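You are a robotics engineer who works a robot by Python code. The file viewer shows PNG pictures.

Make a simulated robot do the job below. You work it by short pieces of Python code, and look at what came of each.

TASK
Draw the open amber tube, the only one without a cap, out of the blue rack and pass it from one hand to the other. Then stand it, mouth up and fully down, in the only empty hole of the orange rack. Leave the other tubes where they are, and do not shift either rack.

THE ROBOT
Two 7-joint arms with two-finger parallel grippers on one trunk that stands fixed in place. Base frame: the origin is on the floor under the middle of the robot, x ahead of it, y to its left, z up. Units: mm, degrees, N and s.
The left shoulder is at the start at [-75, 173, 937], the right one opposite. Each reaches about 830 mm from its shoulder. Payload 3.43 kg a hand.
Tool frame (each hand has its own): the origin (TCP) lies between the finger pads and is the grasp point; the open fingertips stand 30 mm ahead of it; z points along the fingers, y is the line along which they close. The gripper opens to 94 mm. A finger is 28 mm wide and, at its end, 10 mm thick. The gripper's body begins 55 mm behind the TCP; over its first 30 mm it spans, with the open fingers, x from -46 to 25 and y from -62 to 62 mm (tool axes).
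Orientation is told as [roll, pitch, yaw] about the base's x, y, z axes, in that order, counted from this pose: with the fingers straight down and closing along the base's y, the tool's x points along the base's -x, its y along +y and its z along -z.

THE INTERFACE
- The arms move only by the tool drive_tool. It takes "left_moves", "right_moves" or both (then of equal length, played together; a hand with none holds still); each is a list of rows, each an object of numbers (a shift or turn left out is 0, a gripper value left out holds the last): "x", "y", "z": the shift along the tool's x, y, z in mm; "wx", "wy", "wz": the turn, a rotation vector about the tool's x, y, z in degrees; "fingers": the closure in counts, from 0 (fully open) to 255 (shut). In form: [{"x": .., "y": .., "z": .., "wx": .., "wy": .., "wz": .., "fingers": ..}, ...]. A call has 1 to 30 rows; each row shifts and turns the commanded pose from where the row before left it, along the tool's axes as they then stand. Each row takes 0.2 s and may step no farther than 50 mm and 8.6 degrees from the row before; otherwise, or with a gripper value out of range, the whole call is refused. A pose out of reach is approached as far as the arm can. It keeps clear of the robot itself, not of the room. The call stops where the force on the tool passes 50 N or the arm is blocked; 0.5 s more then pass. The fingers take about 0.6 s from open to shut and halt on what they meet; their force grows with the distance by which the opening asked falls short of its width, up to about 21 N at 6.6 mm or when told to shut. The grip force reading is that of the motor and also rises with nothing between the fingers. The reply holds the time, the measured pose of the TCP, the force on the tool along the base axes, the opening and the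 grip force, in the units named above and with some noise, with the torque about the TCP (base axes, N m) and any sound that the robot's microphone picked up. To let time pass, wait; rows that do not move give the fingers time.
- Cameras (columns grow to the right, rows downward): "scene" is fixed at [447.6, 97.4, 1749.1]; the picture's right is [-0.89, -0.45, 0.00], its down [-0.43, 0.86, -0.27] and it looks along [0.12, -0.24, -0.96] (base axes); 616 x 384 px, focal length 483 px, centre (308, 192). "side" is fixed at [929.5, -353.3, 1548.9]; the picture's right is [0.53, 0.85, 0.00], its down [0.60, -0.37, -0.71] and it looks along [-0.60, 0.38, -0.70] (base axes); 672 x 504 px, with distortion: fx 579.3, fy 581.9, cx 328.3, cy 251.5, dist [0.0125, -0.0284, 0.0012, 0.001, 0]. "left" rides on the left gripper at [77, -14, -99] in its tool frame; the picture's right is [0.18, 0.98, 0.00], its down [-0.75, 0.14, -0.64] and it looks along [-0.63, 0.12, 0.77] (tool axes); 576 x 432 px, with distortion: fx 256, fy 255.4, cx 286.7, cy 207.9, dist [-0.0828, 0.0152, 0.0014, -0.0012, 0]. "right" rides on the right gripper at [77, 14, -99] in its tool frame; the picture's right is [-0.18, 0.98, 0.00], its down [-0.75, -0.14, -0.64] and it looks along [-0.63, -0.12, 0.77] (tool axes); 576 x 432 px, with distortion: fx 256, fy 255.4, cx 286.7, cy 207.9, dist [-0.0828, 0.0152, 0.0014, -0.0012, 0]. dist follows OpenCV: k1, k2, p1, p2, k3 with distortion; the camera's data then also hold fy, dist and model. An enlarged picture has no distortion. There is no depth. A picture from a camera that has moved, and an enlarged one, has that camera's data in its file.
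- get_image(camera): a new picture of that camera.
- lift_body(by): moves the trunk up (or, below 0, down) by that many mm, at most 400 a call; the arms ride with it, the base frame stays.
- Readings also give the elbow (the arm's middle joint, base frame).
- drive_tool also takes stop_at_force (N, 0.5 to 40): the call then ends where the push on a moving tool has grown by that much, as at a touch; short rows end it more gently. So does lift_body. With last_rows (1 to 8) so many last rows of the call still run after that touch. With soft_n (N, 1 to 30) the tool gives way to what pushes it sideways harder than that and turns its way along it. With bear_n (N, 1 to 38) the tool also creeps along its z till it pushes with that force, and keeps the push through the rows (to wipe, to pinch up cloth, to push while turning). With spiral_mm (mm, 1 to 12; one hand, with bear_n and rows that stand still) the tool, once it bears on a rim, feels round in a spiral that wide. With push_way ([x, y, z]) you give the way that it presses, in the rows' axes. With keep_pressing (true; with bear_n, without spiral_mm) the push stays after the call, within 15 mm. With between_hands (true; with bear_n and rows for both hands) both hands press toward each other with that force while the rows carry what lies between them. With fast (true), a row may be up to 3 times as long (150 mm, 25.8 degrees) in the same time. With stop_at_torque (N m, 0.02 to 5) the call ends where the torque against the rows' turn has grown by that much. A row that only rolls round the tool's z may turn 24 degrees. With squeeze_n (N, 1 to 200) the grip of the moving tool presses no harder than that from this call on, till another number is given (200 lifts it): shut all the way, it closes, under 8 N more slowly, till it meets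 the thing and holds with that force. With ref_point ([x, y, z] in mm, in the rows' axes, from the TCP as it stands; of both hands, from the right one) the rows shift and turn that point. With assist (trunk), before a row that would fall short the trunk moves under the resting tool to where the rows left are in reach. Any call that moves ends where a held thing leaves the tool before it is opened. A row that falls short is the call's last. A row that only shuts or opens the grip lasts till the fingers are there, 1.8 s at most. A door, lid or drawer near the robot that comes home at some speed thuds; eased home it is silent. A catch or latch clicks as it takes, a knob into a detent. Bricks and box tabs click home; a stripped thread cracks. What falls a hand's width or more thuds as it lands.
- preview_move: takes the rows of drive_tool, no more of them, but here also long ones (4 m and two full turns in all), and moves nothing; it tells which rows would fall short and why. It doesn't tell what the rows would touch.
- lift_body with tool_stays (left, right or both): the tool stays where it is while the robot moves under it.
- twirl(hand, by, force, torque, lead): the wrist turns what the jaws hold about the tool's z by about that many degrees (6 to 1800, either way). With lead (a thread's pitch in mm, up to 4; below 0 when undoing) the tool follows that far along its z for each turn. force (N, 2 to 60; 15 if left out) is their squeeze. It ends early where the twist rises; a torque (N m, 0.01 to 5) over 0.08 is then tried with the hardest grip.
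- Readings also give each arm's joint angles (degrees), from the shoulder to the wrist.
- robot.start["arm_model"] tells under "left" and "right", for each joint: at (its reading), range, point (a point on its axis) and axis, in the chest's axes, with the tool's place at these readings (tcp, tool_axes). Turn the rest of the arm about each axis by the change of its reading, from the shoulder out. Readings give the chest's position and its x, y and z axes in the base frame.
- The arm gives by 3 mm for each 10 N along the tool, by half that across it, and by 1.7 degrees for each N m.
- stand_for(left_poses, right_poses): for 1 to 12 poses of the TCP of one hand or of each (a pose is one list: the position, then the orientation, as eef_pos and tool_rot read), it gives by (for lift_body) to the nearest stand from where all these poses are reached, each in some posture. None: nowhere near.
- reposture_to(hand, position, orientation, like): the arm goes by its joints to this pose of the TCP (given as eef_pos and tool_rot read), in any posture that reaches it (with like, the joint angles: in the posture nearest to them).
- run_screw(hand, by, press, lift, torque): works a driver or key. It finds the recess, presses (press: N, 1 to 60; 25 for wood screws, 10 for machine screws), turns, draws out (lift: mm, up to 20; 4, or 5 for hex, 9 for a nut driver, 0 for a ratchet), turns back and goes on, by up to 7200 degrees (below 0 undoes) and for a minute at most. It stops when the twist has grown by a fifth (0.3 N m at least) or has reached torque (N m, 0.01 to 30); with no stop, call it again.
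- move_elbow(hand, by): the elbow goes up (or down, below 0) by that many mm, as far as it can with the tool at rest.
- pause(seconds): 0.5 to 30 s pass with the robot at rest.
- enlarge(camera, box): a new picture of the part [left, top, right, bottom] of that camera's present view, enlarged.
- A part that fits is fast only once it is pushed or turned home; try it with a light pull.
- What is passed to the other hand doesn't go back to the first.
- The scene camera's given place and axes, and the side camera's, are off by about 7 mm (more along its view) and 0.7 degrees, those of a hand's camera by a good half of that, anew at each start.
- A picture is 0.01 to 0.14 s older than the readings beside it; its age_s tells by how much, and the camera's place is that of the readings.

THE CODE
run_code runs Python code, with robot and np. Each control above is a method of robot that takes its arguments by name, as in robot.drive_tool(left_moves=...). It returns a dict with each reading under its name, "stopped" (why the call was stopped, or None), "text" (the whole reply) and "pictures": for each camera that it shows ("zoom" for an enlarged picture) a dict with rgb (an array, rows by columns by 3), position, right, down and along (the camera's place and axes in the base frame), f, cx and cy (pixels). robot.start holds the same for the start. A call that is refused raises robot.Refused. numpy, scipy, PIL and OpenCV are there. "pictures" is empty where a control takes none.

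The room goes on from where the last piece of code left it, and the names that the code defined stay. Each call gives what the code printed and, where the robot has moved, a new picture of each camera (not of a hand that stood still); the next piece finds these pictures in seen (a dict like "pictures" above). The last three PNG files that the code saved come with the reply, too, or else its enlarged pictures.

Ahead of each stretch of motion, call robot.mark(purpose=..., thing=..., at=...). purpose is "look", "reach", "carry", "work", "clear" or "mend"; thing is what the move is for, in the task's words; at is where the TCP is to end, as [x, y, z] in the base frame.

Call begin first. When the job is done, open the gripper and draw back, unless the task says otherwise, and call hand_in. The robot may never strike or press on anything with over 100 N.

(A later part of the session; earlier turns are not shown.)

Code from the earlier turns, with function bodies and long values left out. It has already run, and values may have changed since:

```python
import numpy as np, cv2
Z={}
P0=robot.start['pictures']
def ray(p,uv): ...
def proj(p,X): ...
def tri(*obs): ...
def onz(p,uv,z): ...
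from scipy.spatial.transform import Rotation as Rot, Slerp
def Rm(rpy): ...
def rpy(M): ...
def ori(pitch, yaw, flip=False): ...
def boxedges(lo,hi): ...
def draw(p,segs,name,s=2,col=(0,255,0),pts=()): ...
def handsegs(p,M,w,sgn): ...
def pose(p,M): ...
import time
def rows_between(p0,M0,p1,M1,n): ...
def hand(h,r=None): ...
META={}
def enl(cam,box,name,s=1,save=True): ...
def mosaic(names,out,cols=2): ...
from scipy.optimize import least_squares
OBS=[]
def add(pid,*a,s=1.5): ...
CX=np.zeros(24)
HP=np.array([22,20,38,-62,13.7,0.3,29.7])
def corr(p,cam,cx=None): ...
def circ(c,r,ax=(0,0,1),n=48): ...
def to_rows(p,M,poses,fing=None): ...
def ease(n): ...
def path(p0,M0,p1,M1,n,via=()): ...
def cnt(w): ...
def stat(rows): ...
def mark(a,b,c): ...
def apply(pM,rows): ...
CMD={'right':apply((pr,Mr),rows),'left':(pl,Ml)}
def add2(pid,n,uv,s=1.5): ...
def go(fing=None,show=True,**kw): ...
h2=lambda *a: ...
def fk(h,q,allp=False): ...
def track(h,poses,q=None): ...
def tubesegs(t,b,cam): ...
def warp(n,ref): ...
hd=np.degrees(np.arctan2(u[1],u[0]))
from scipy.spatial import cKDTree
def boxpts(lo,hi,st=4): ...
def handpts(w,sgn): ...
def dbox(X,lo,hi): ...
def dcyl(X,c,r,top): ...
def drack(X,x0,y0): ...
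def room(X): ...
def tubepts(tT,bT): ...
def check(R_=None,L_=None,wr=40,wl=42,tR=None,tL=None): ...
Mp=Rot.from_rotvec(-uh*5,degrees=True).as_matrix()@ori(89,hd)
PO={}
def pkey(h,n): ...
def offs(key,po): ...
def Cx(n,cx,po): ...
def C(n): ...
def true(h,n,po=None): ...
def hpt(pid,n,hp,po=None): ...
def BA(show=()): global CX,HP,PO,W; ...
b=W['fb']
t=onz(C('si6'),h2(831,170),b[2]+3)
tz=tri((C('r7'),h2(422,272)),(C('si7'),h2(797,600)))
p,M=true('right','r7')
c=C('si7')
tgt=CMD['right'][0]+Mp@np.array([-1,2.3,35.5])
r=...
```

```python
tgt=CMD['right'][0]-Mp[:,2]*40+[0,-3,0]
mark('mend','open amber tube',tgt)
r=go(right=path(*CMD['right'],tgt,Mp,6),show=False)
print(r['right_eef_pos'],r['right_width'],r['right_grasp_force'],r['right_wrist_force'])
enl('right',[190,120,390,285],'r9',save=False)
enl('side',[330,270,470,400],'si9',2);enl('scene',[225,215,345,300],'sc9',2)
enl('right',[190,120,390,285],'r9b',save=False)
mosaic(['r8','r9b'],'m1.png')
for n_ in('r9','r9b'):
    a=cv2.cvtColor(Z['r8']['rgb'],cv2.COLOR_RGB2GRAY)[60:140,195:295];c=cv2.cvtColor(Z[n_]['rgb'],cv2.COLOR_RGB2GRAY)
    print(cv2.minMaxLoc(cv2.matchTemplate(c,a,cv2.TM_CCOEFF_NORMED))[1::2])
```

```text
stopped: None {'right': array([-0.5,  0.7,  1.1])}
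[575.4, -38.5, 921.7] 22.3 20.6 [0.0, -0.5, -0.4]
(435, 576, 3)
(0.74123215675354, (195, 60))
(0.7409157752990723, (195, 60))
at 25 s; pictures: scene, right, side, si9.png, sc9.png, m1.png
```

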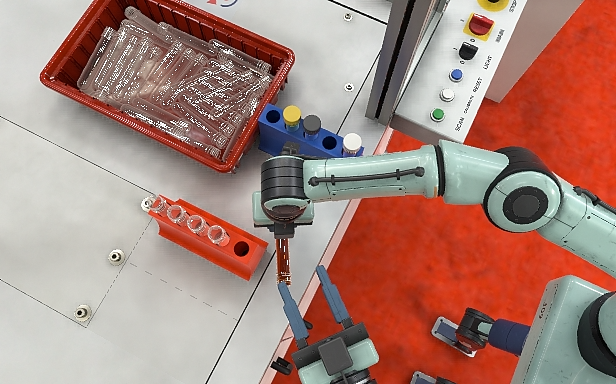

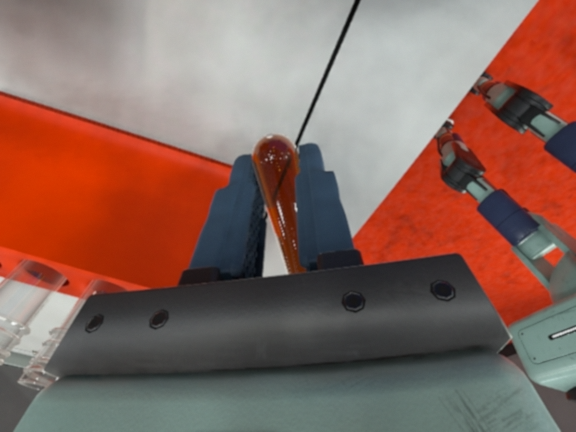

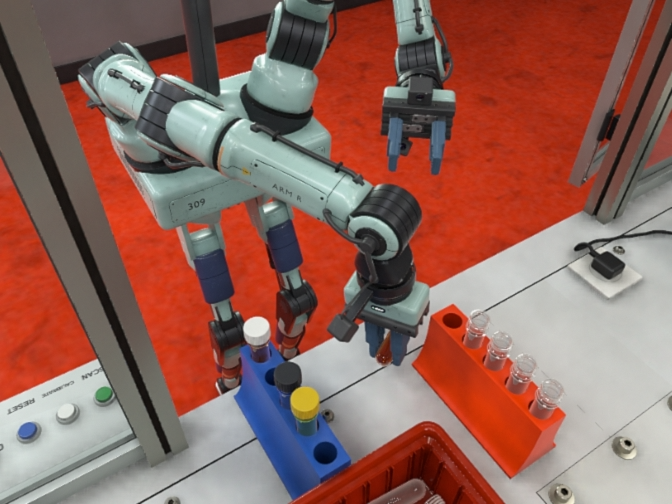

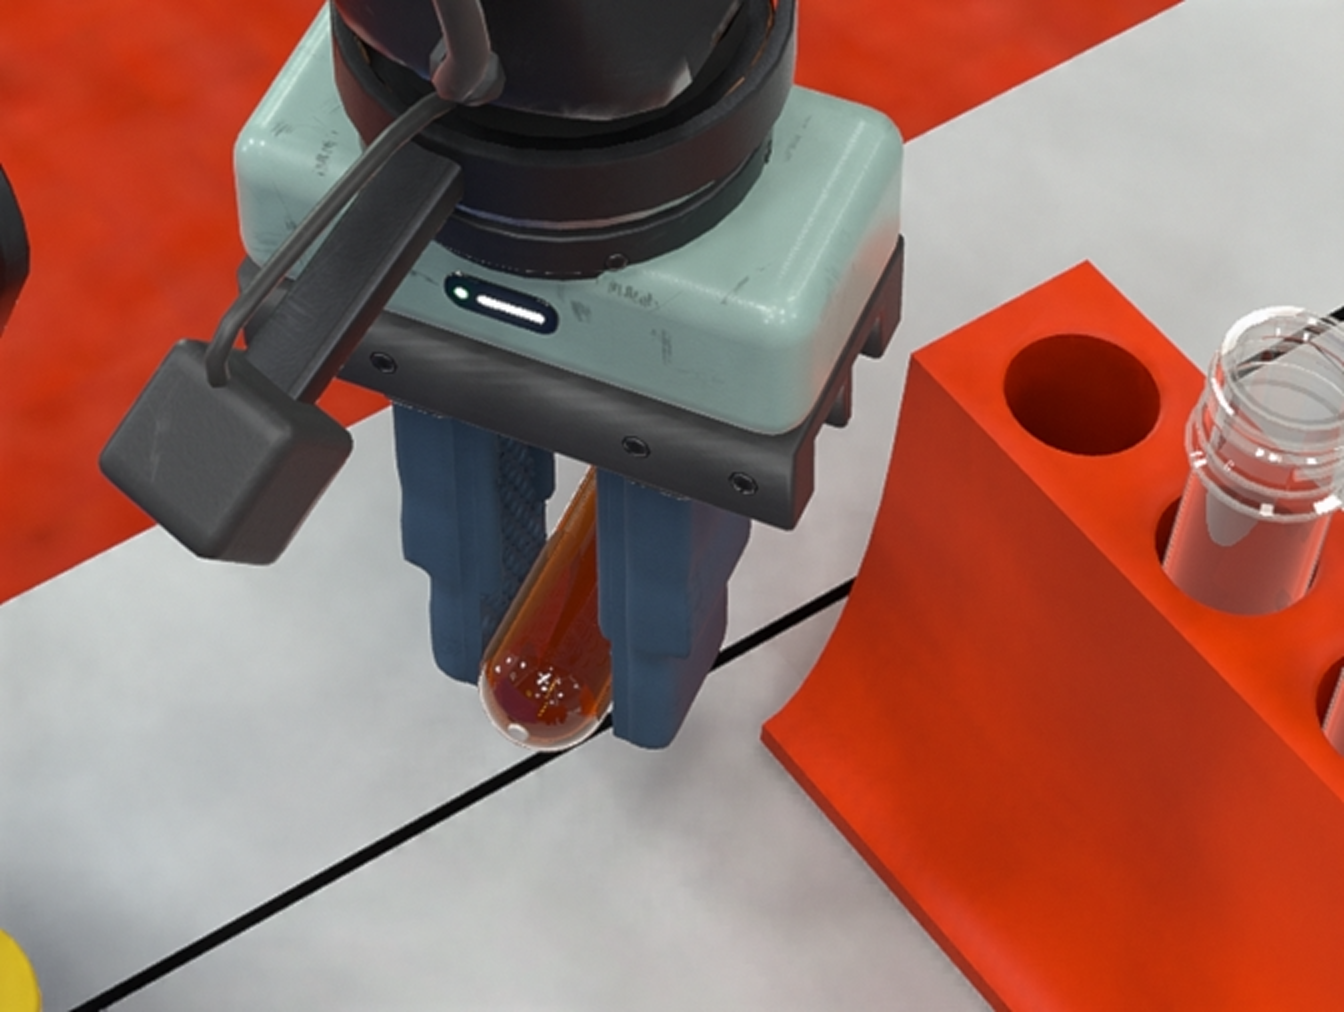

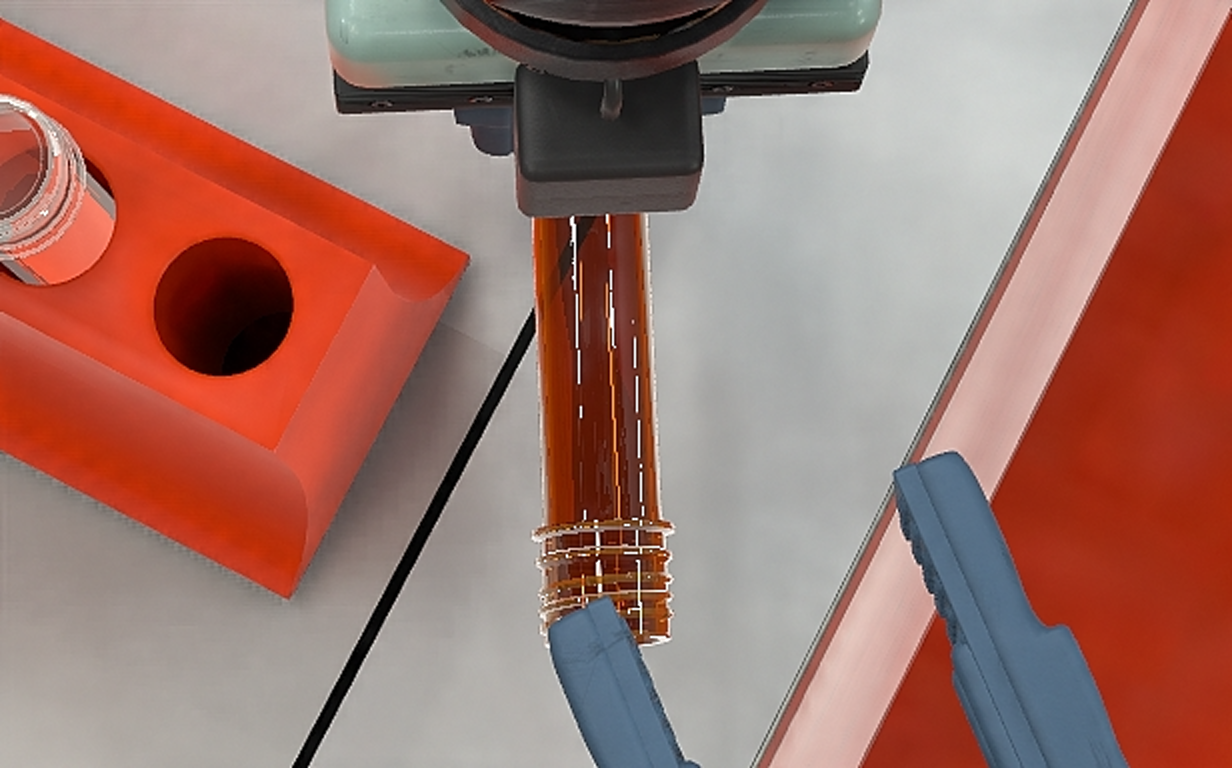

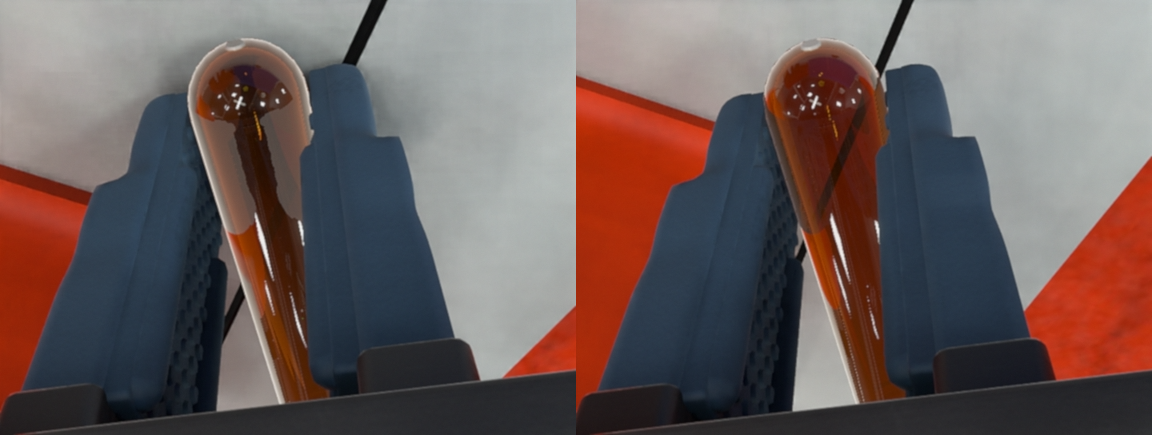

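```python
botR=np.array([14.3,0,20.3]);topR=np.array([-112.5,0,19.5])
def carry(Hb,yaw,n=20):
    p0,M0=CMD['right'];M1=ori(0,yaw);p1=Hb-M1@botR
    ps=path(p0,M0,p1,M1,n,via=[p0+[-8,-22,85]])
    E=M0@ori(89,hd).T;ev=Rot.from_matrix(E).as_rotvec()
    return [(q,Rot.from_rotvec(ev*(1-s)).as_matrix()@ori(89*(1-s),hd+(yaw-hd)*s**1.25)) for (q,_),s in zip(ps,ease(n))]
for Hb,yaw in (([615,-60,1030],30),([615,-55,1040],30),([615,-50,1020],25)):
    pR=carry(np.array(Hb,float),yaw)
    print(Hb,yaw,check(pR,None,22,tR=(topR,botR)),stat(to_rows(*CMD['right'],pR)))
    print(robot.preview_move(right_moves=to_rows(*CMD['right'],pR))['text'])
    Q=track('right',pR);print([round(q[3]) for q in Q],Q[-1],fk('right',Q[-1],True)[2][3])
    ML=ori(10,-40);pL=np.array(Hb)+[0,0,127-30]-ML[:,2]*10
    print(check([pR[-1]],[(pL,ML)],22))
```

```text
[615, -60, 1030] 30 {'Rfingers-orange': (30.9, 0), 'Rcam-caps': (0.0, 6), 'Rtube-orange': (23.6, 4), 'Rcam-blue': (16.5, 14), 'Rwrist-caps': (21.6, 15), 'Rwrist-post': (24.9, 12), 'Rbody-caps': (26.9, 19)} (np.float64(9.500926863826411), np.float64(8.02036078720348))
every row is in reach
[43, 41, 37, 34, 33, 35, 39, 44, 50, 57, 63, 70, 77, 83, 89, 94, 98, 101, 102, 103] [ 45.4  68.8  73.5 102.8 -11.5 -24.7 -74.8] [ 216.9 -391.1 1075.4]
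{'Rbody-caps': (26.9, 0), 'Rwrist-caps': (27.2, 0), 'Rbody-Lbody': (38.4, 0)}
[615, -55, 1040] 30 {'Rfingers-orange': (30.9, 0), 'Rcam-caps': (0.0, 6), 'Rtube-orange': (23.6, 4), 'Rcam-blue': (23.3, 13), 'Rwrist-post': (27.2, 12), 'Rwrist-caps': (29.5, 15), 'Rbody-caps': (37.5, 18)} (np.float64(9.626971158775723), np.float64(8.02036078720348))
every row is in reach
[43, 41, 37, 34, 33, 35, 38, 44, 50, 57, 63, 70, 77, 83, 89, 94, 98, 101, 102, 103] [ 44.3  66.8  72.9 102.9 -10.5 -25.3 -73.5] [ 218.9 -387.6 1087.6]
{'Rbody-caps': (37.6, 0), 'Rwrist-caps': (36.6, 0), 'Rbody-Lbody': (38.4, 0)}
[615, -50, 1020] 25 {'Rfingers-orange': (30.9, 0), 'Rcam-caps': (0.0, 6), 'Rtube-orange': (22.7, 4), 'Rcam-blue': (16.9, 13), 'Rwrist-caps': (23.1, 14), 'Rwrist-post': (34.5, 12), 'Rbody-caps': (28.9, 16)} (np.float64(9.315568043411849), np.float64(8.299769387680108))
every row is in reach
[43, 41, 37, 34, 34, 36, 41, 46, 53, 60, 67, 74, 80, 87, 92, 97, 101, 104, 105, 105] [ 41.3  66.6  68.1 104.8 -12.2 -35.2 -70.4] [ 228.1 -376.5 1089.3]
{'Rbody-caps': (34.9, 0), 'Rbody-Lfingers': (38.7, 0), 'Rbody-Lbody': (33.4, 0), 'Rbody-Lcam': (39.0, 0)}
at 25 s; pictures: scene, side
```

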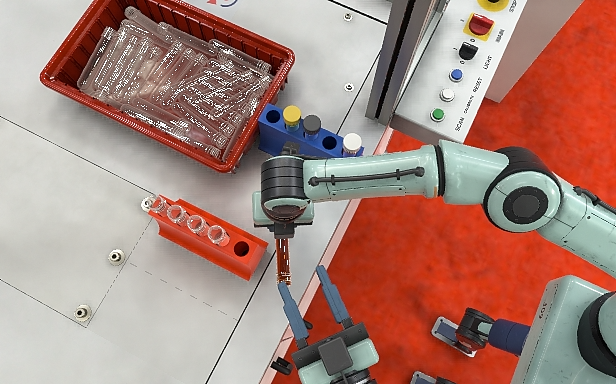

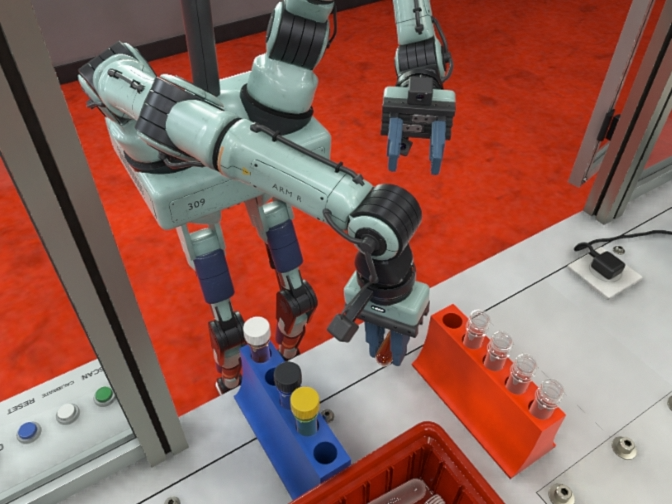

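```python
HR=handpts(22,1);HR['tube']=tubepts(topR,botR);XR=np.vstack([v[::7] for v in HR.values()])
XL=np.vstack([CMD['left'][0]+v[::5]@CMD['left'][1].T for v in handpts(42,-1).values()]);trL=cKDTree(XL)
def carry(x,n=24,Hb=np.array([615,-45,1045.]),yaw=32):
    p0,M0=CMD['right'];M1=ori(0,yaw);p1=Hb-M1@botR
    ps=path(p0,M0,p1,M1,n,via=[p0+x[:3],p1+x[3:6]])
    ev=Rot.from_matrix(M0@ori(89,hd).T).as_rotvec()
    return [(q,Rot.from_rotvec(ev*(1-s)).as_matrix()@ori(89*(1-(s+x[6]*s*(1-s))),hd+(yaw-hd)*(s+x[7]*s*(1-s)))) for (q,_),s in zip(ps,ease(n))]
sh=np.array([-23,-173,1058.])
def score(x):
    ps=carry(x,14);c=[];reach=0
    for p,M in ps:
        X=p+XR@M.T;c.append(min(min(room(X).values()),trL.query(X[::3],distance_upper_bound=80)[0].min()));reach=max(reach,np.linalg.norm(p-205*M[:,2]-sh))
    L=sum(np.linalg.norm(a[0]-b_[0]) for a,b_ in zip(ps,ps[1:]))
    return min(min(c),30)-max(0,reach-612)*2-0.04*L,min(c),reach,L
rng=np.random.default_rng(0);x=np.array([-25,0,90,-40,10,0,-.1,.2]);best=score(x);t0=time.time()
while time.time()-t0<25:
    y=x+rng.normal(size=8)*[8,8,12,12,12,12,.1,.1]*rng.choice([.3,1]);y[6:]=np.clip(y[6:],-.7,.7);s_=score(y)
    if s_[0]>best[0]: x,best=y,s_
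print(np.round(x,2).tolist(),best);xc=x
pR=carry(xc,26);print(check(pR,None,22,tR=(topR,botR)),stat(to_rows(*CMD['right'],pR)))
print(robot.preview_move(right_moves=to_rows(*CMD['right'],pR))['text'])
Q=track('right',pR)
for (p,M),q in list(zip(pR,Q))[1::3]: print(p,q,fk('right',q,True)[2][3],fk('right',q,True)[2][5])
```

```text
[-55.35, -49.84, 159.57, 10.52, 17.28, -23.5, -0.5, 0.25] (np.float64(23.727666648805574), np.float64(30.02243227382839), np.float64(600.1144859976721), np.float64(156.80833377986062))
{'Rfingers-orange': (33.2, 0), 'Rcam-caps': (29.2, 17), 'Rtube-orange': (27.8, 0)} (np.float64(17.40848617686194), np.float64(6.01517714054526))
every row is in reach
[570.7 -44.  936.4] [ -3.6  63.1  29.9  45.7 -44.6  76.8 -88.8] [ 285.3 -179.4 1159.8] [ 559.9  -61.  1140.5]
[559.4 -56.  982.5] [ -0.6  57.3  32.4  48.  -37.7  79.1 -78.7] [ 274.6 -203.8 1184.2] [ 554.1  -95.6 1183.7]
[ 558.   -61.3 1014.4] [  3.3  53.2  35.   50.4 -30.8  76.8 -69. ] [ 264.7 -227.4 1198.5] [ 547.8 -129.4 1207.6]
[ 563.9  -61.3 1033.7] [  8.6  49.4  37.8  56.4 -24.2  68.1 -60.2] [ 252.5 -254.7 1209.3] [ 536.3 -158.3 1212.3]
[ 574.1  -58.4 1043.9] [ 15.1  45.9  40.9  66.2 -18.   52.9 -53.9] [ 237.2 -283.8 1217.7] [ 517.4 -179.2 1199.7]
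[ 585.3  -54.6 1048.6] [ 22.4  43.8  45.2  77.9 -12.6  32.7 -51.2] [ 222.4 -311.5 1219.5] [ 491.8 -189.  1172.1]
[ 594.6  -52.1 1051.3] [ 30.6  45.8  52.7  89.4  -9.9   9.5 -52.4] [ 214.9 -339.7 1203.3] [ 462.6 -186.6 1132.3]
[ 598.7  -53.2 1055.5] [ 38.1  54.2  62.1  98.6 -15.  -14.2 -54.8] [ 218.  -367.2 1156.5] [ 435.2 -173.6 1084.5]
[ 597.8  -55.8 1059.3] [ 40.6  60.2  65.8 101.8 -20.9 -25.1 -55.8] [ 221.7 -376.1 1123.7] [ 423.8 -164.4 1059.3]
at 25 s; pictures: scene, side
```

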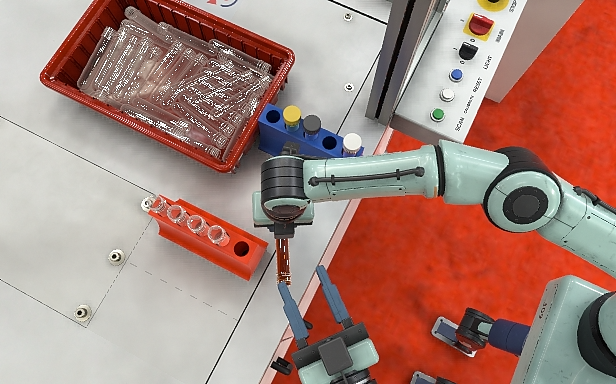

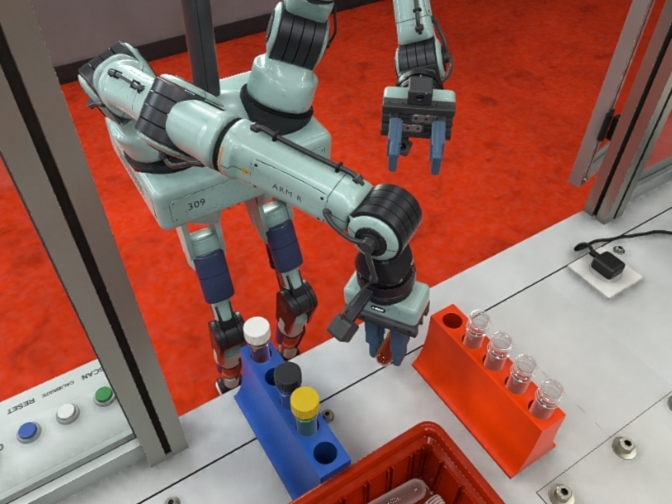

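```python
mark('carry','open amber tube',pR[-1][0])
r=go(right=pR)
p,M=hand('right')
def enl_at(cam,X,w,name,s=2,save=True,h=None):
    c=proj(corr(P0[cam],cam),X);H_,W_=P0[cam]['rgb'].shape[:2];h=h or w*H_/W_
    return enl(cam,[c[0]-w/2,c[1]-h/2,c[0]+w/2,c[1]+h/2],name,s,save)
enl_at('side',p+M@np.array([-45,0,0]),190,'si10');enl_at('scene',p+M@np.array([-40,0,-15]),130,'sc10')
enl('right',[190,120,390,285],'r10',save=False);enl('left',[170,60,370,225],'l10',save=False);mosaic(['r10','l10'],'m1.png')
```

```text
t: 30.3
left_eef_pos: [464.7, 66.8, 1119.6]
left_tool_rot: [1.5, -86.1, -41.4]
left_wrist_force: [-0.8, 0.2, -0.2]
left_torque: [0.0, 0.0, 0.02]
left_width: 41.8
left_grasp_force: 0.0
left_joint angles: [-27.8, 14.4, -29.2, 127.1, -52.6, -52.4, 18.4]
left_elbow: [103.6, 244.6, 1350.3]
right_eef_pos: [597.2, -55.3, 1058.5]
right_tool_rot: [175.3, -89.9, -143.3]
right_wrist_force: [-0.4, -0.2, -0.9]
right_torque: [-0.03, -0.03, 0.0]
right_width: 22.3
right_grasp_force: 21.4
right_joint angles: [40.4, 60.0, 65.5, 102.1, -20.8, -25.7, -55.8]
right_elbow: [223.5, -374.8, 1125.3]
right joints allow a turn about the tool's z of: [350.0, -280.0]
trunk travel left (down, up): [-332.0, 3.0]
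chest position: [-52.7, 0.2, 1060.3]
chest axes: [[0.9973, 0.0, -0.0732], [0.0, 1.0, 0.0], [0.0732, 0.0, 0.9973]]
stopped: None {'right': array([-0.6,  0.5, -0.8])}
(435, 576, 3)
at 30 s; pictures: scene, right, side, si10.png, sc10.png, m1.png
```

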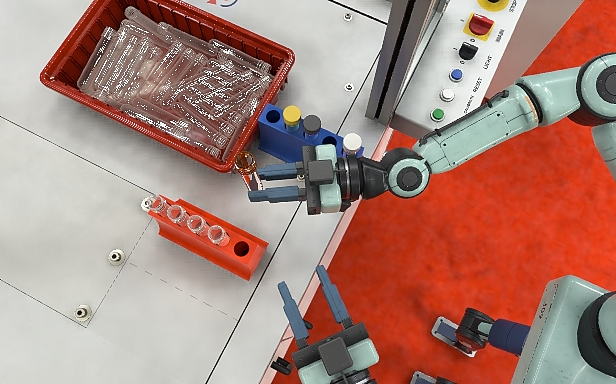

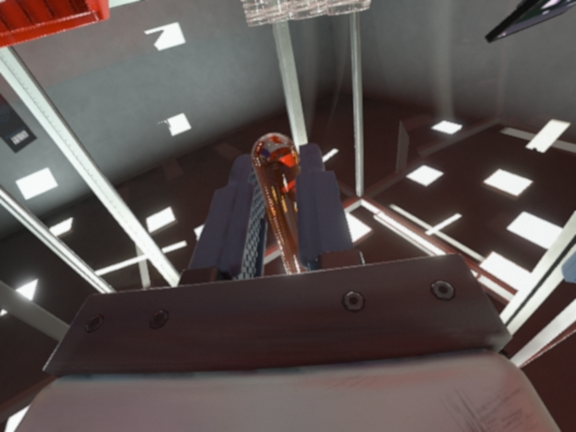

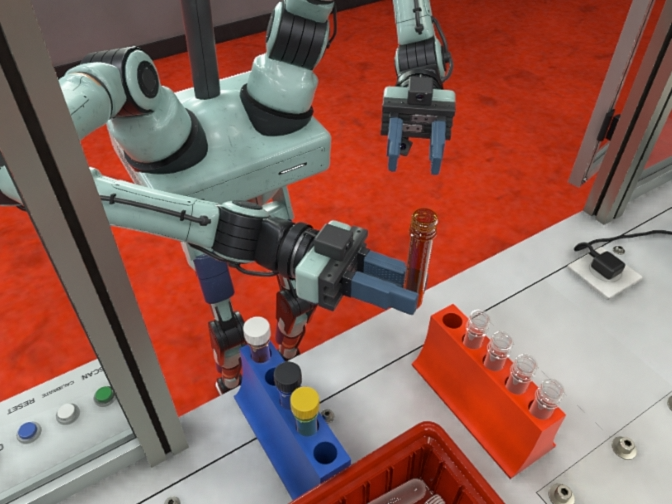

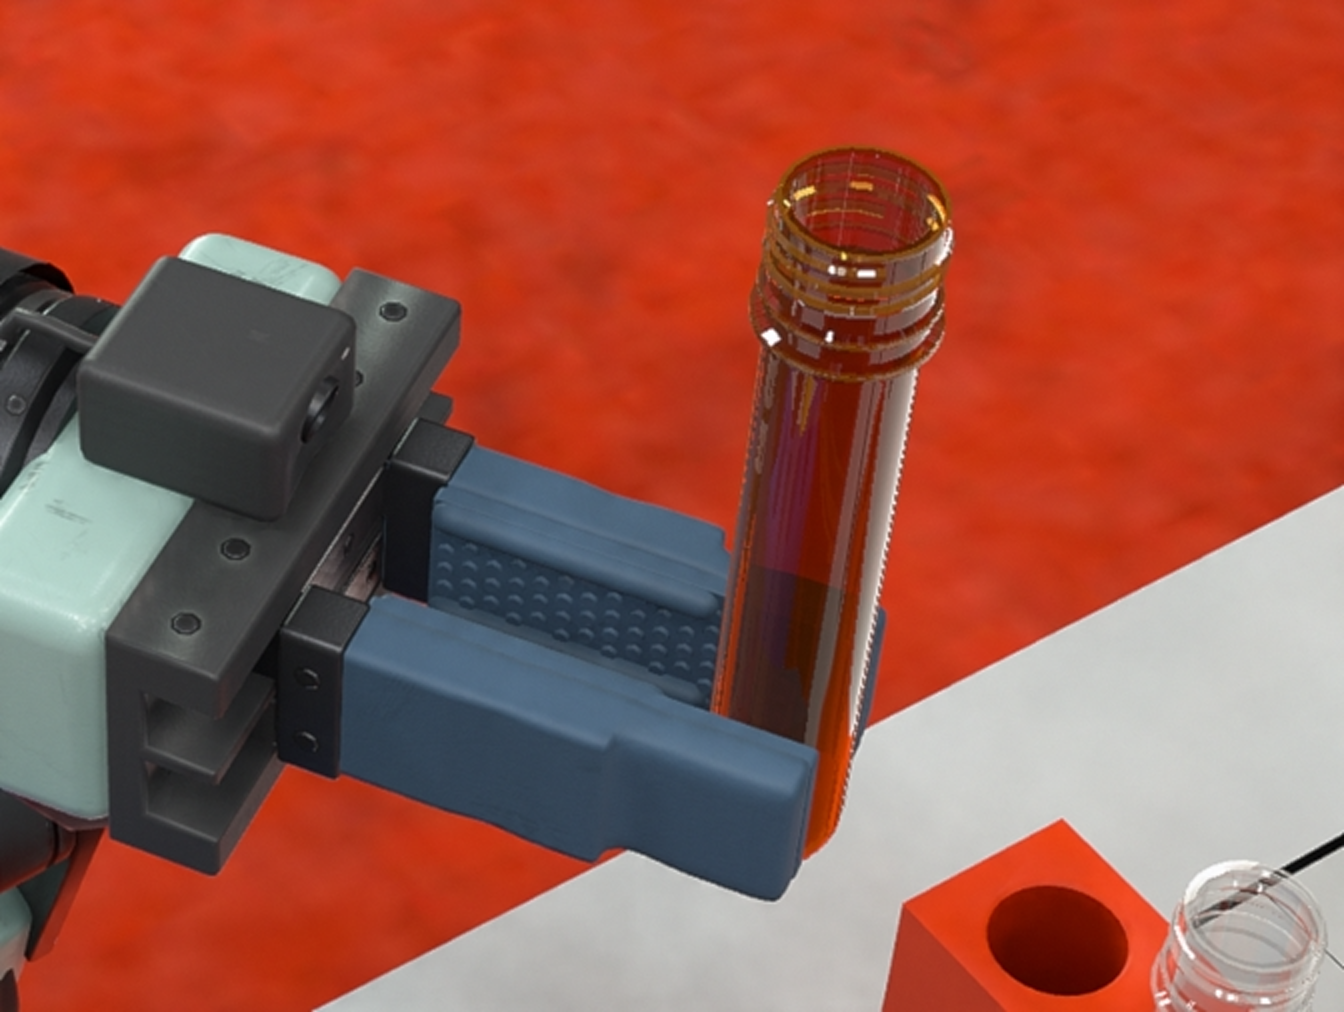

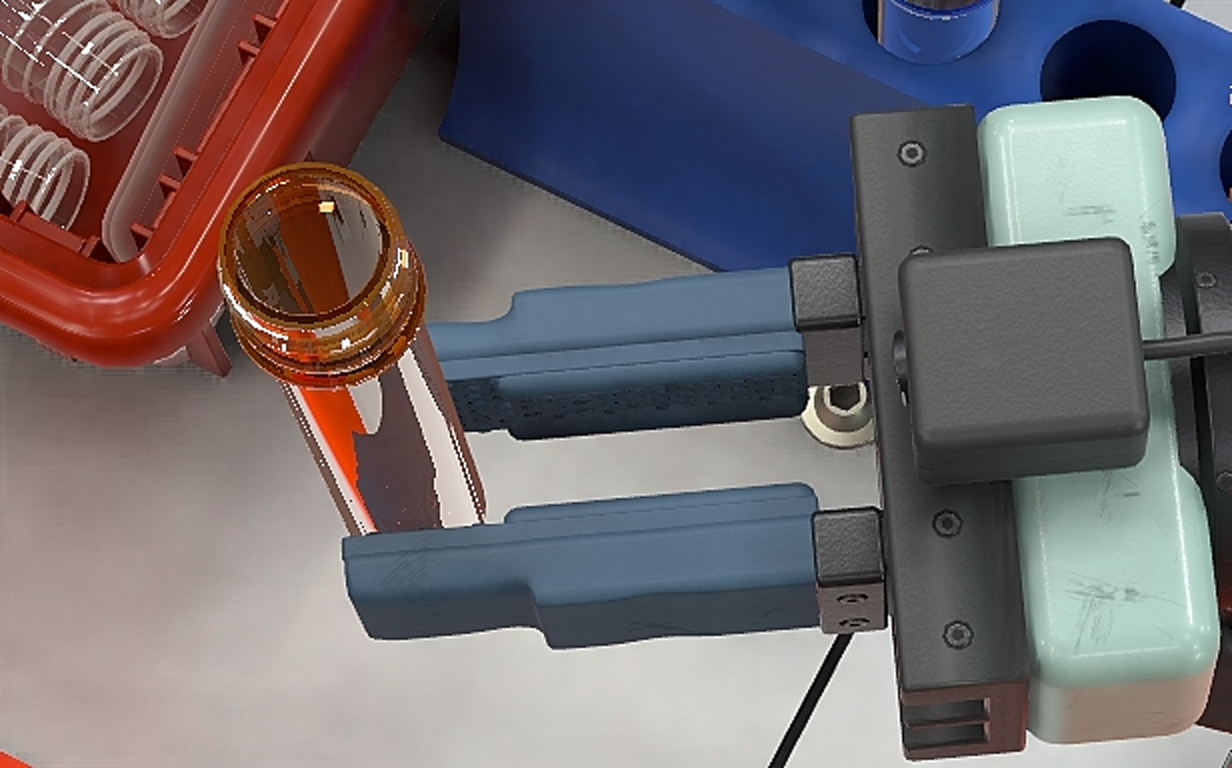

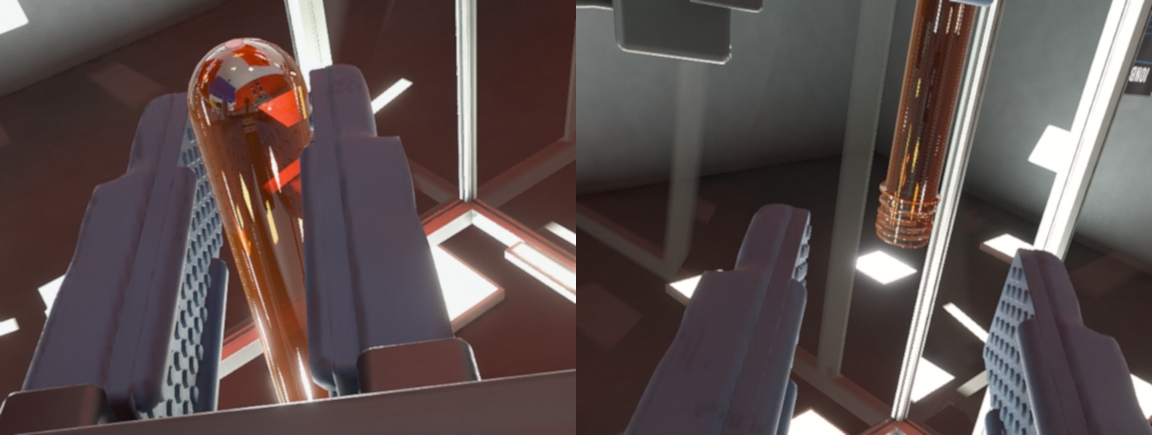

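```python
for i,uv in [(0,(185,623)),(1,(235,548)),(3,(394,311))]: add2(('s','right',-1,i),'si10',uv,1.2)
for i,uv in [(0,(911,153)),(2,(947,523)),(3,(958,635))]: add2(('s','right',-1,i),'sc10',uv,1.2)
add2('ht','si10',(862,204));add2('ht','sc10',(311,246))
BA(['ht','or hole'])
p,M=true('right','si10');print('top in right',M.T@(W['ht']-p))
ML=ori(1.5,-38)
gL=W['ht']+[0,0,-37.5]-ML[:,2]*13
preL=gL-ML[:,2]*25
pL=path(*CMD['left'],preL,ML,10,via=[preL-ML[:,2]*60])
print(check(None,pL+[(gL,ML)],22,42,tR=(topR,botR)))
pv=robot.preview_move(left_moves=to_rows(*CMD['left'],pL+[(gL,ML)]))['text'];print(pv)
if pv=='every row is in reach':
    mark('reach','open amber tube',gL)
    r=go(left=pL)
    enl_at('side',W['ht']+[-35,28,-25],135,'si11');enl_at('scene',W['ht']+[-45,35,-25],190,'sc11');enl('left',[185,65,385,215],'l11',2)
```

```text
('s', 'right', -1, 0) si10 pred-obs [-2.9  6.1]
('s', 'right', -1, 1) si10 pred-obs [-3.1  6.2]
('s', 'right', -1, 3) si10 pred-obs [-3.7  5.7]
('s', 'right', -1, 0) sc10 pred-obs [ 1.8 -1.5]
('s', 'right', -1, 2) sc10 pred-obs [ 1.8 -1.7]
('s', 'right', -1, 3) sc10 pred-obs [ 1.7 -2.2]
rms 0.42832388049545844 [ 24.2  21.7  39.5 -64.2  13.9   0.9  30.1]
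   left [ 283.2   91.  1178.7] [-0.51, -0.24, 0.61, 0.04, -0.05, 0.05]
   left [ 554.9  -25.6 1069.2] [-0.46, -0.55, 0.05, 0.0, -0.0, 0.03]
   right [ 363.8 -228.  1117. ] [0.31, 0.02, -0.17, 0.0, 0.04, -0.04]
   right [578.3 -34.5 916.6] [0.99, -0.29, -0.35, -0.11, -0.04, -0.04]
   right [ 589.9  -69.1 1117.7] [0.16, -0.11, 0.03, 0.01, 0.01, 0.02]
   right [ 597.2  -55.3 1058.5] [-0.19, 0.71, 1.04, -0.02, 0.02, -0.04]
   right [ 661.6 -196.2 1042.1] [-0.31, 0.3, -1.24, -0.03, 0.01, -0.07]
ht [ 615.5  -43.9 1171.5]
or hole [608.7  40.8 945.6]
  big ('r1_a', ('f', 'right', 1, 1), (460.5, 319.0), 2.5) [-0.9  2.6]
top in right [-111.9   -0.7   21.5]
{'Rbody-Lfingers': (33.1, 8), 'Rtube-Lfingers': (5.5, 10), 'Rbody-Lbody': (27.0, 10)}
every row is in reach
t: 32.6
left_eef_pos: [584.6, -20.9, 1137.0]
left_tool_rot: [5.4, -88.6, -43.5]
left_wrist_force: [0.3, 0.1, 0.0]
left_torque: [0.0, 0.01, 0.01]
left_width: 41.8
left_grasp_force: 0.1
left_joint angles: [-31.3, 34.7, -24.6, 98.4, -41.8, -44.2, 24.1]
left_elbow: [184.3, 166.8, 1307.3]
right_eef_pos: [597.4, -55.2, 1058.6]
right_tool_rot: [167.5, -89.9, -135.7]
right_wrist_force: [0.9, -0.3, -0.3]
right_torque: [-0.01, 0.0, 0.01]
right_width: 22.3
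right_grasp_force: 20.9
right_joint angles: [40.3, 59.9, 65.5, 102.0, -20.7, -25.7, -55.7]
right_elbow: [224.3, -374.0, 1126.2]
left joints allow a turn about the tool's z of: [290.0, -350.0]
trunk travel left (down, up): [-332.0, 3.0]
chest position: [-53.0, 0.1, 1060.0]
chest axes: [[0.9973, 0.0, -0.074], [0.0, 1.0, 0.0001], [0.074, -0.0001, 0.9973]]
stopped: None {'left': array([-0.9, -0.4,  2. ])}
at 33 s; pictures: scene, right, left, side, si11.png, sc11.png, l11.png
```

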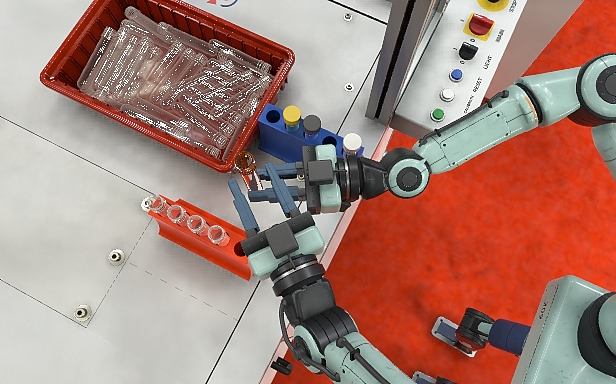

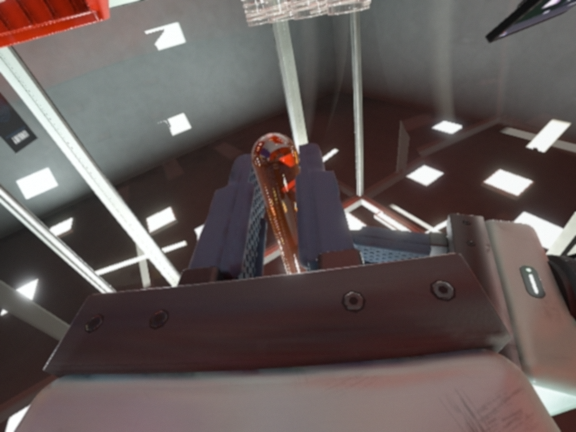

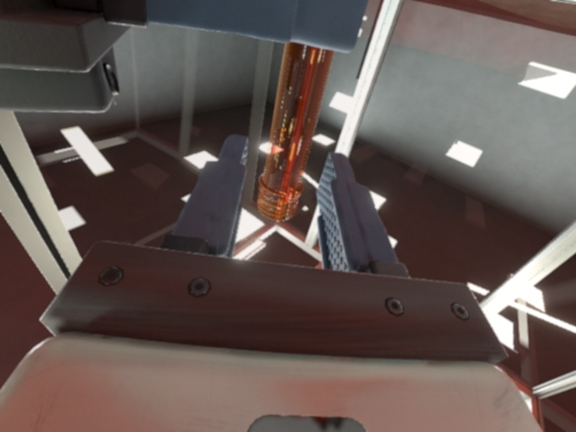

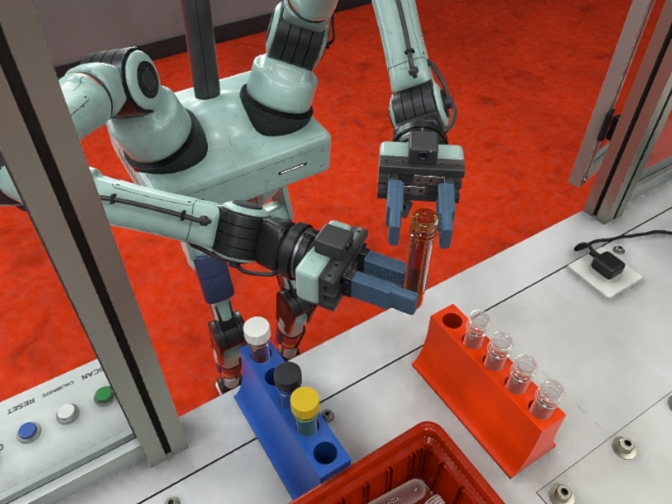

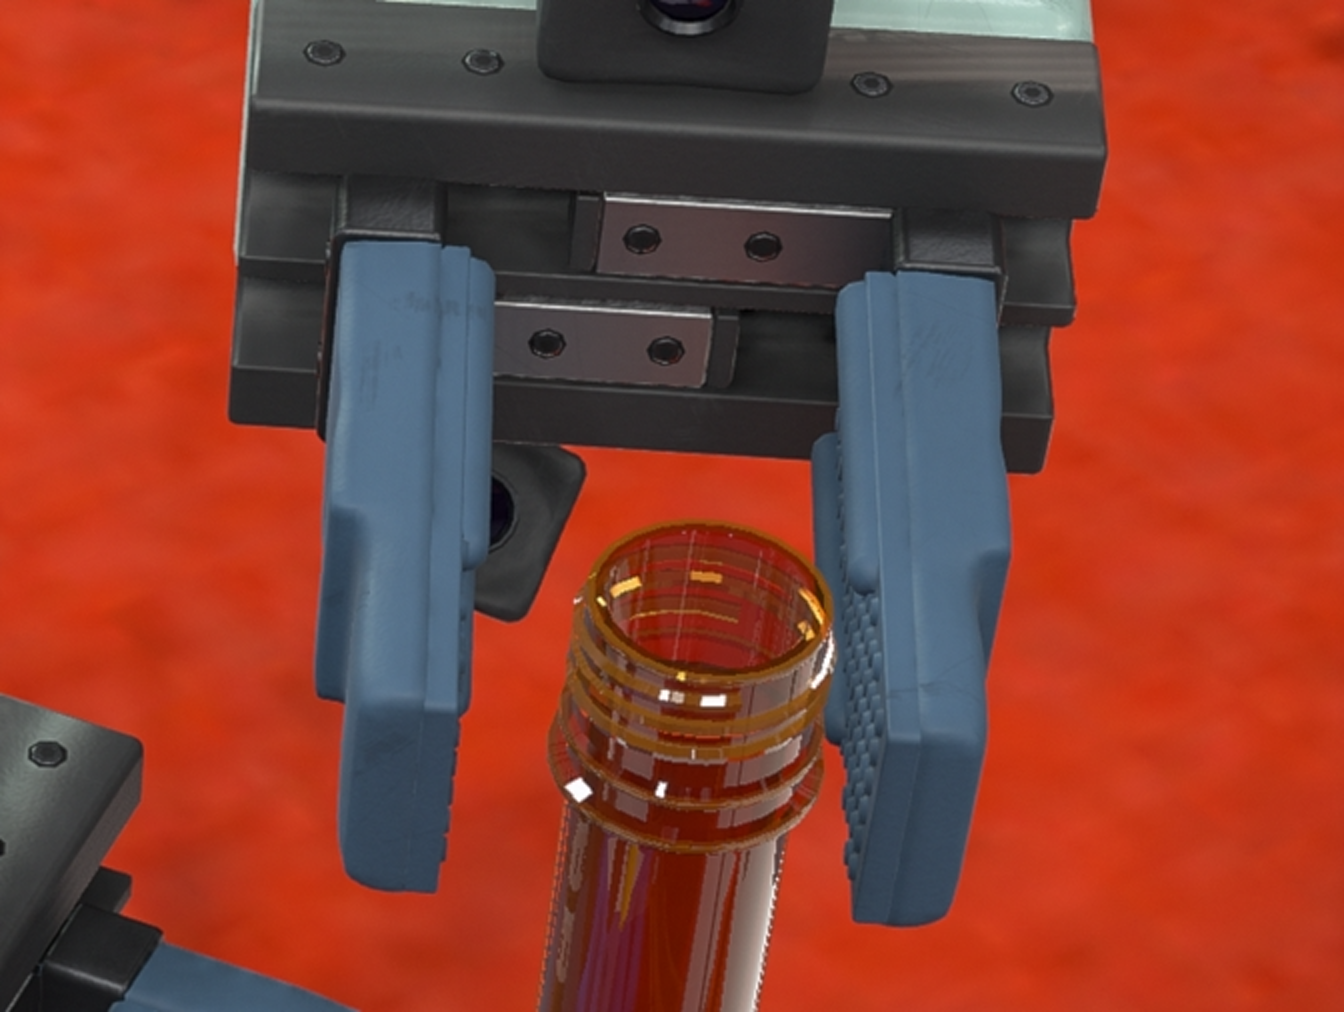

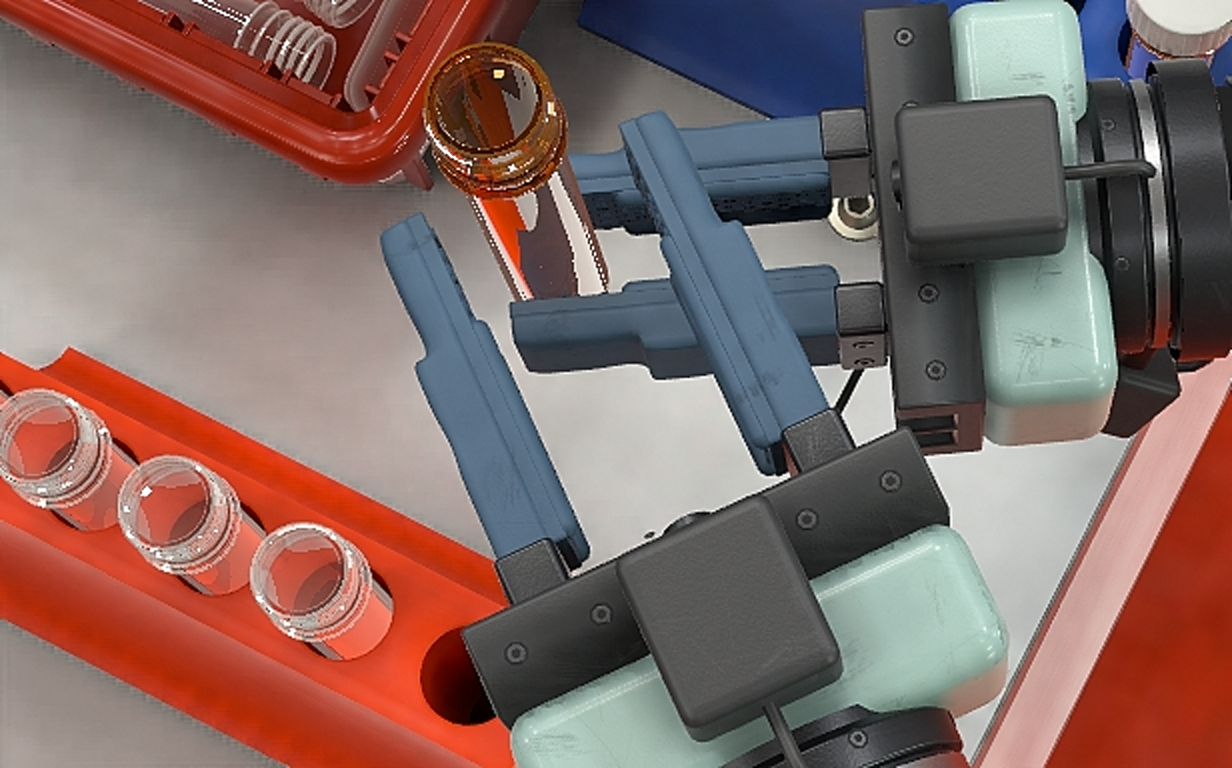

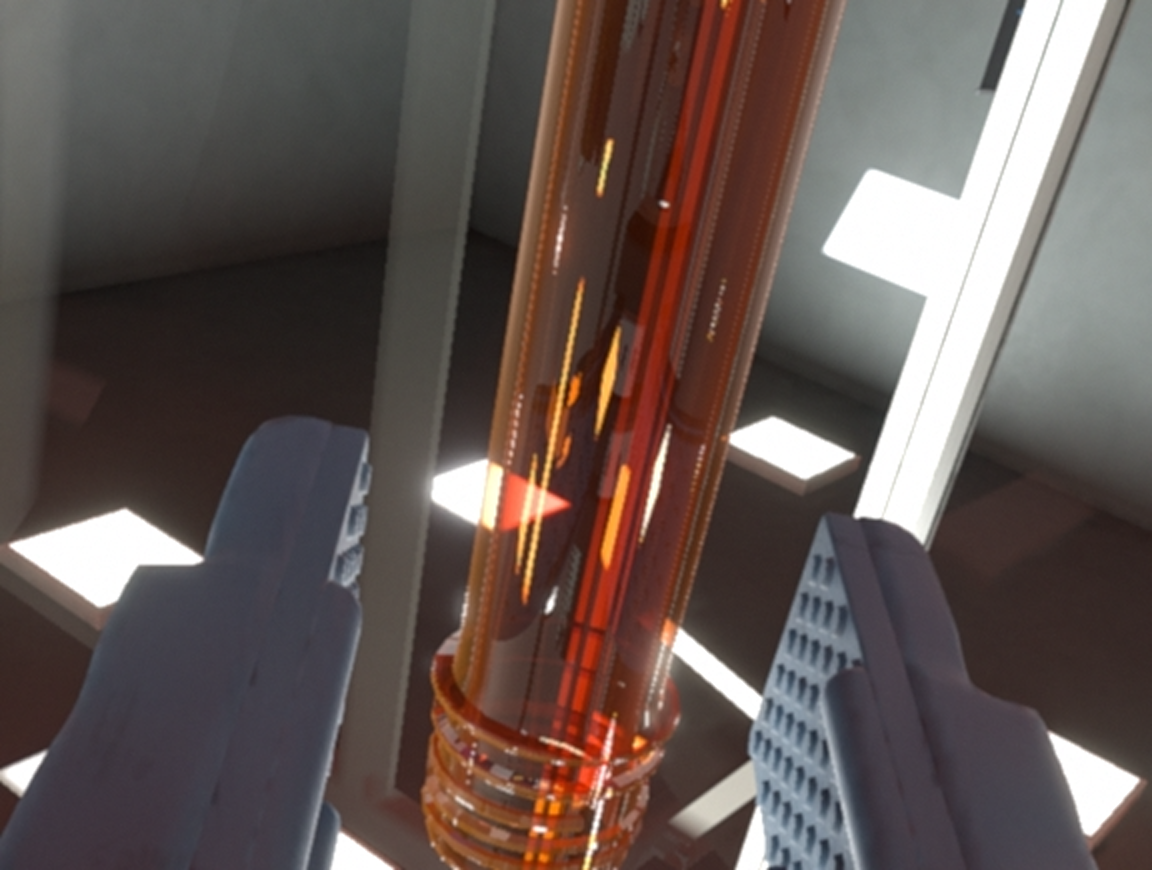

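```python
for i,uv in enumerate([(324,52),(482,61),(871,84),(1032,93)]): add2(('s','left',-1,i),'si11',uv,1.2)
for i,uv in enumerate([(890,481),(806,519),(601,614),(516,653)]): add2(('s','left',-1,i),'sc11',uv,1.)
for k,uv in {(-1,-1):(453,712),(1,-1):(436,892),(-1,1):(887,738),(1,1):(852,921)}.items(): add2(('f','left')+k,'si11',uv,2)
for k,uv in {(1,-1):(370,430),(1,1):(823,514),(-1,1):(750,745)}.items(): add2(('f','left')+k,'l11',uv,2.5)
add2('ht2','si11',(708,601));add2('ht2','sc11',(487,100))
add2('hc','si11',(686,757),2.5);add2('hc','l11',(556,692),2.5)
BA(['ht2','hc','or hole'])
p,M=true('left','si11');print('top',M.T@(W['ht2']-p),'collar',M.T@(W['hc']-p))
pr_,Mr_=true('right','si10');bw=pr_+Mr_@botR;print('bottom',M.T@(bw-p))
draw(C('l11'),tubesegs(W['ht2'],bw,C('l11')),'o1.png');draw(C('si11'),tubesegs(W['ht2'],bw,C('si11')),'o2.png')
```

```text
('s', 'left', -1, 0) si11 pred-obs [-1.1 -4.3]
('s', 'left', -1, 1) si11 pred-obs [-0.7 -4.2]
('s', 'left', -1, 2) si11 pred-obs [-0.6 -4.4]
('s', 'left', -1, 3) si11 pred-obs [-0.5 -4.2]
('s', 'left', -1, 0) sc11 pred-obs [1.8 0.6]
('s', 'left', -1, 1) sc11 pred-obs [1.9 0.8]
('s', 'left', -1, 2) sc11 pred-obs [1.5 0.5]
('s', 'left', -1, 3) sc11 pred-obs [1.2 0.7]
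('f', 'left', -1, -1) si11 pred-obs [ 0.8 -9.7]
('f', 'left', 1, -1) si11 pred-obs [-1.3 -4.2]
('f', 'left', -1, 1) si11 pred-obs [-1.1 -8.3]
('f', 'left', 1, 1) si11 pred-obs [-1.3 -4.2]
('f', 'left', 1, -1) l11 pred-obs [-11.   18.3]
('f', 'left', 1, 1) l11 pred-obs [-10.9  15.9]
('f', 'left', -1, 1) l11 pred-obs [-10.6  12.6]
rms 0.7355737257551034 [ 24.   21.7  39.5 -64.2  13.9   1.   30.5]
   left [ 283.2   91.  1178.7] [-1.33, 0.29, -0.12, 0.1, 0.11, 0.09]
   left [ 554.9  -25.6 1069.2] [-0.54, -0.6, 0.07, 0.01, -0.0, 0.03]
   left [ 584.6  -20.9 1137. ] [0.51, -0.09, -0.46, 0.06, 0.04, 0.01]
   right [ 363.8 -228.  1117. ] [0.67, -0.09, 0.16, 0.02, -0.01, -0.07]
   right [578.3 -34.5 916.6] [1.32, -0.41, -0.44, -0.07, -0.05, -0.04]
   right [ 589.9  -69.1 1117.7] [0.09, -0.17, 0.07, 0.0, 0.0, 0.01]
   right [ 597.2  -55.3 1058.5] [-0.26, 0.7, 1.33, -0.04, 0.02, -0.05]
   right [ 661.6 -196.2 1042.1] [-0.35, 0.2, -0.72, -0.04, 0.05, -0.09]
ht2 [ 615.6  -43.7 1172.2]
hc [ 611.3  -39.3 1145.4]
or hole [609.1  40.8 945.6]
  big ('l0_fa', ('f', 'left', 1, -1), (404, 93), 4) [ 0.4 -2.8]
  big ('l0_fa', ('f', 'left', -1, -1), (415, 358), 5) [ 0.3 -2.3]
  big ('l0_fb', ('f', 'left', 1, 1), (176, 70), 4) [ 1.8 -2.4]
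  big ('r1_a', ('f', 'right', 1, 1), (460.5, 319.0), 2.5) [-0.8  2.4]
  big ('l11', ('f', 'left', 1, -1), (185.0, 215.0), 2.5) [-3.7  5.4]
  big ('l11', ('f', 'left', 1, 1), (411.5, 257.0), 2.5) [-3.3  4.6]
  big ('l11', ('f', 'left', -1, 1), (375.0, 372.5), 2.5) [-3.3  3.3]
top [-36.6   1.1  37.1] collar [-9.7  1.7 31.7]
bottom [90.  -0.3 39.3]
at 33 s; pictures: o1.png, o2.png
```

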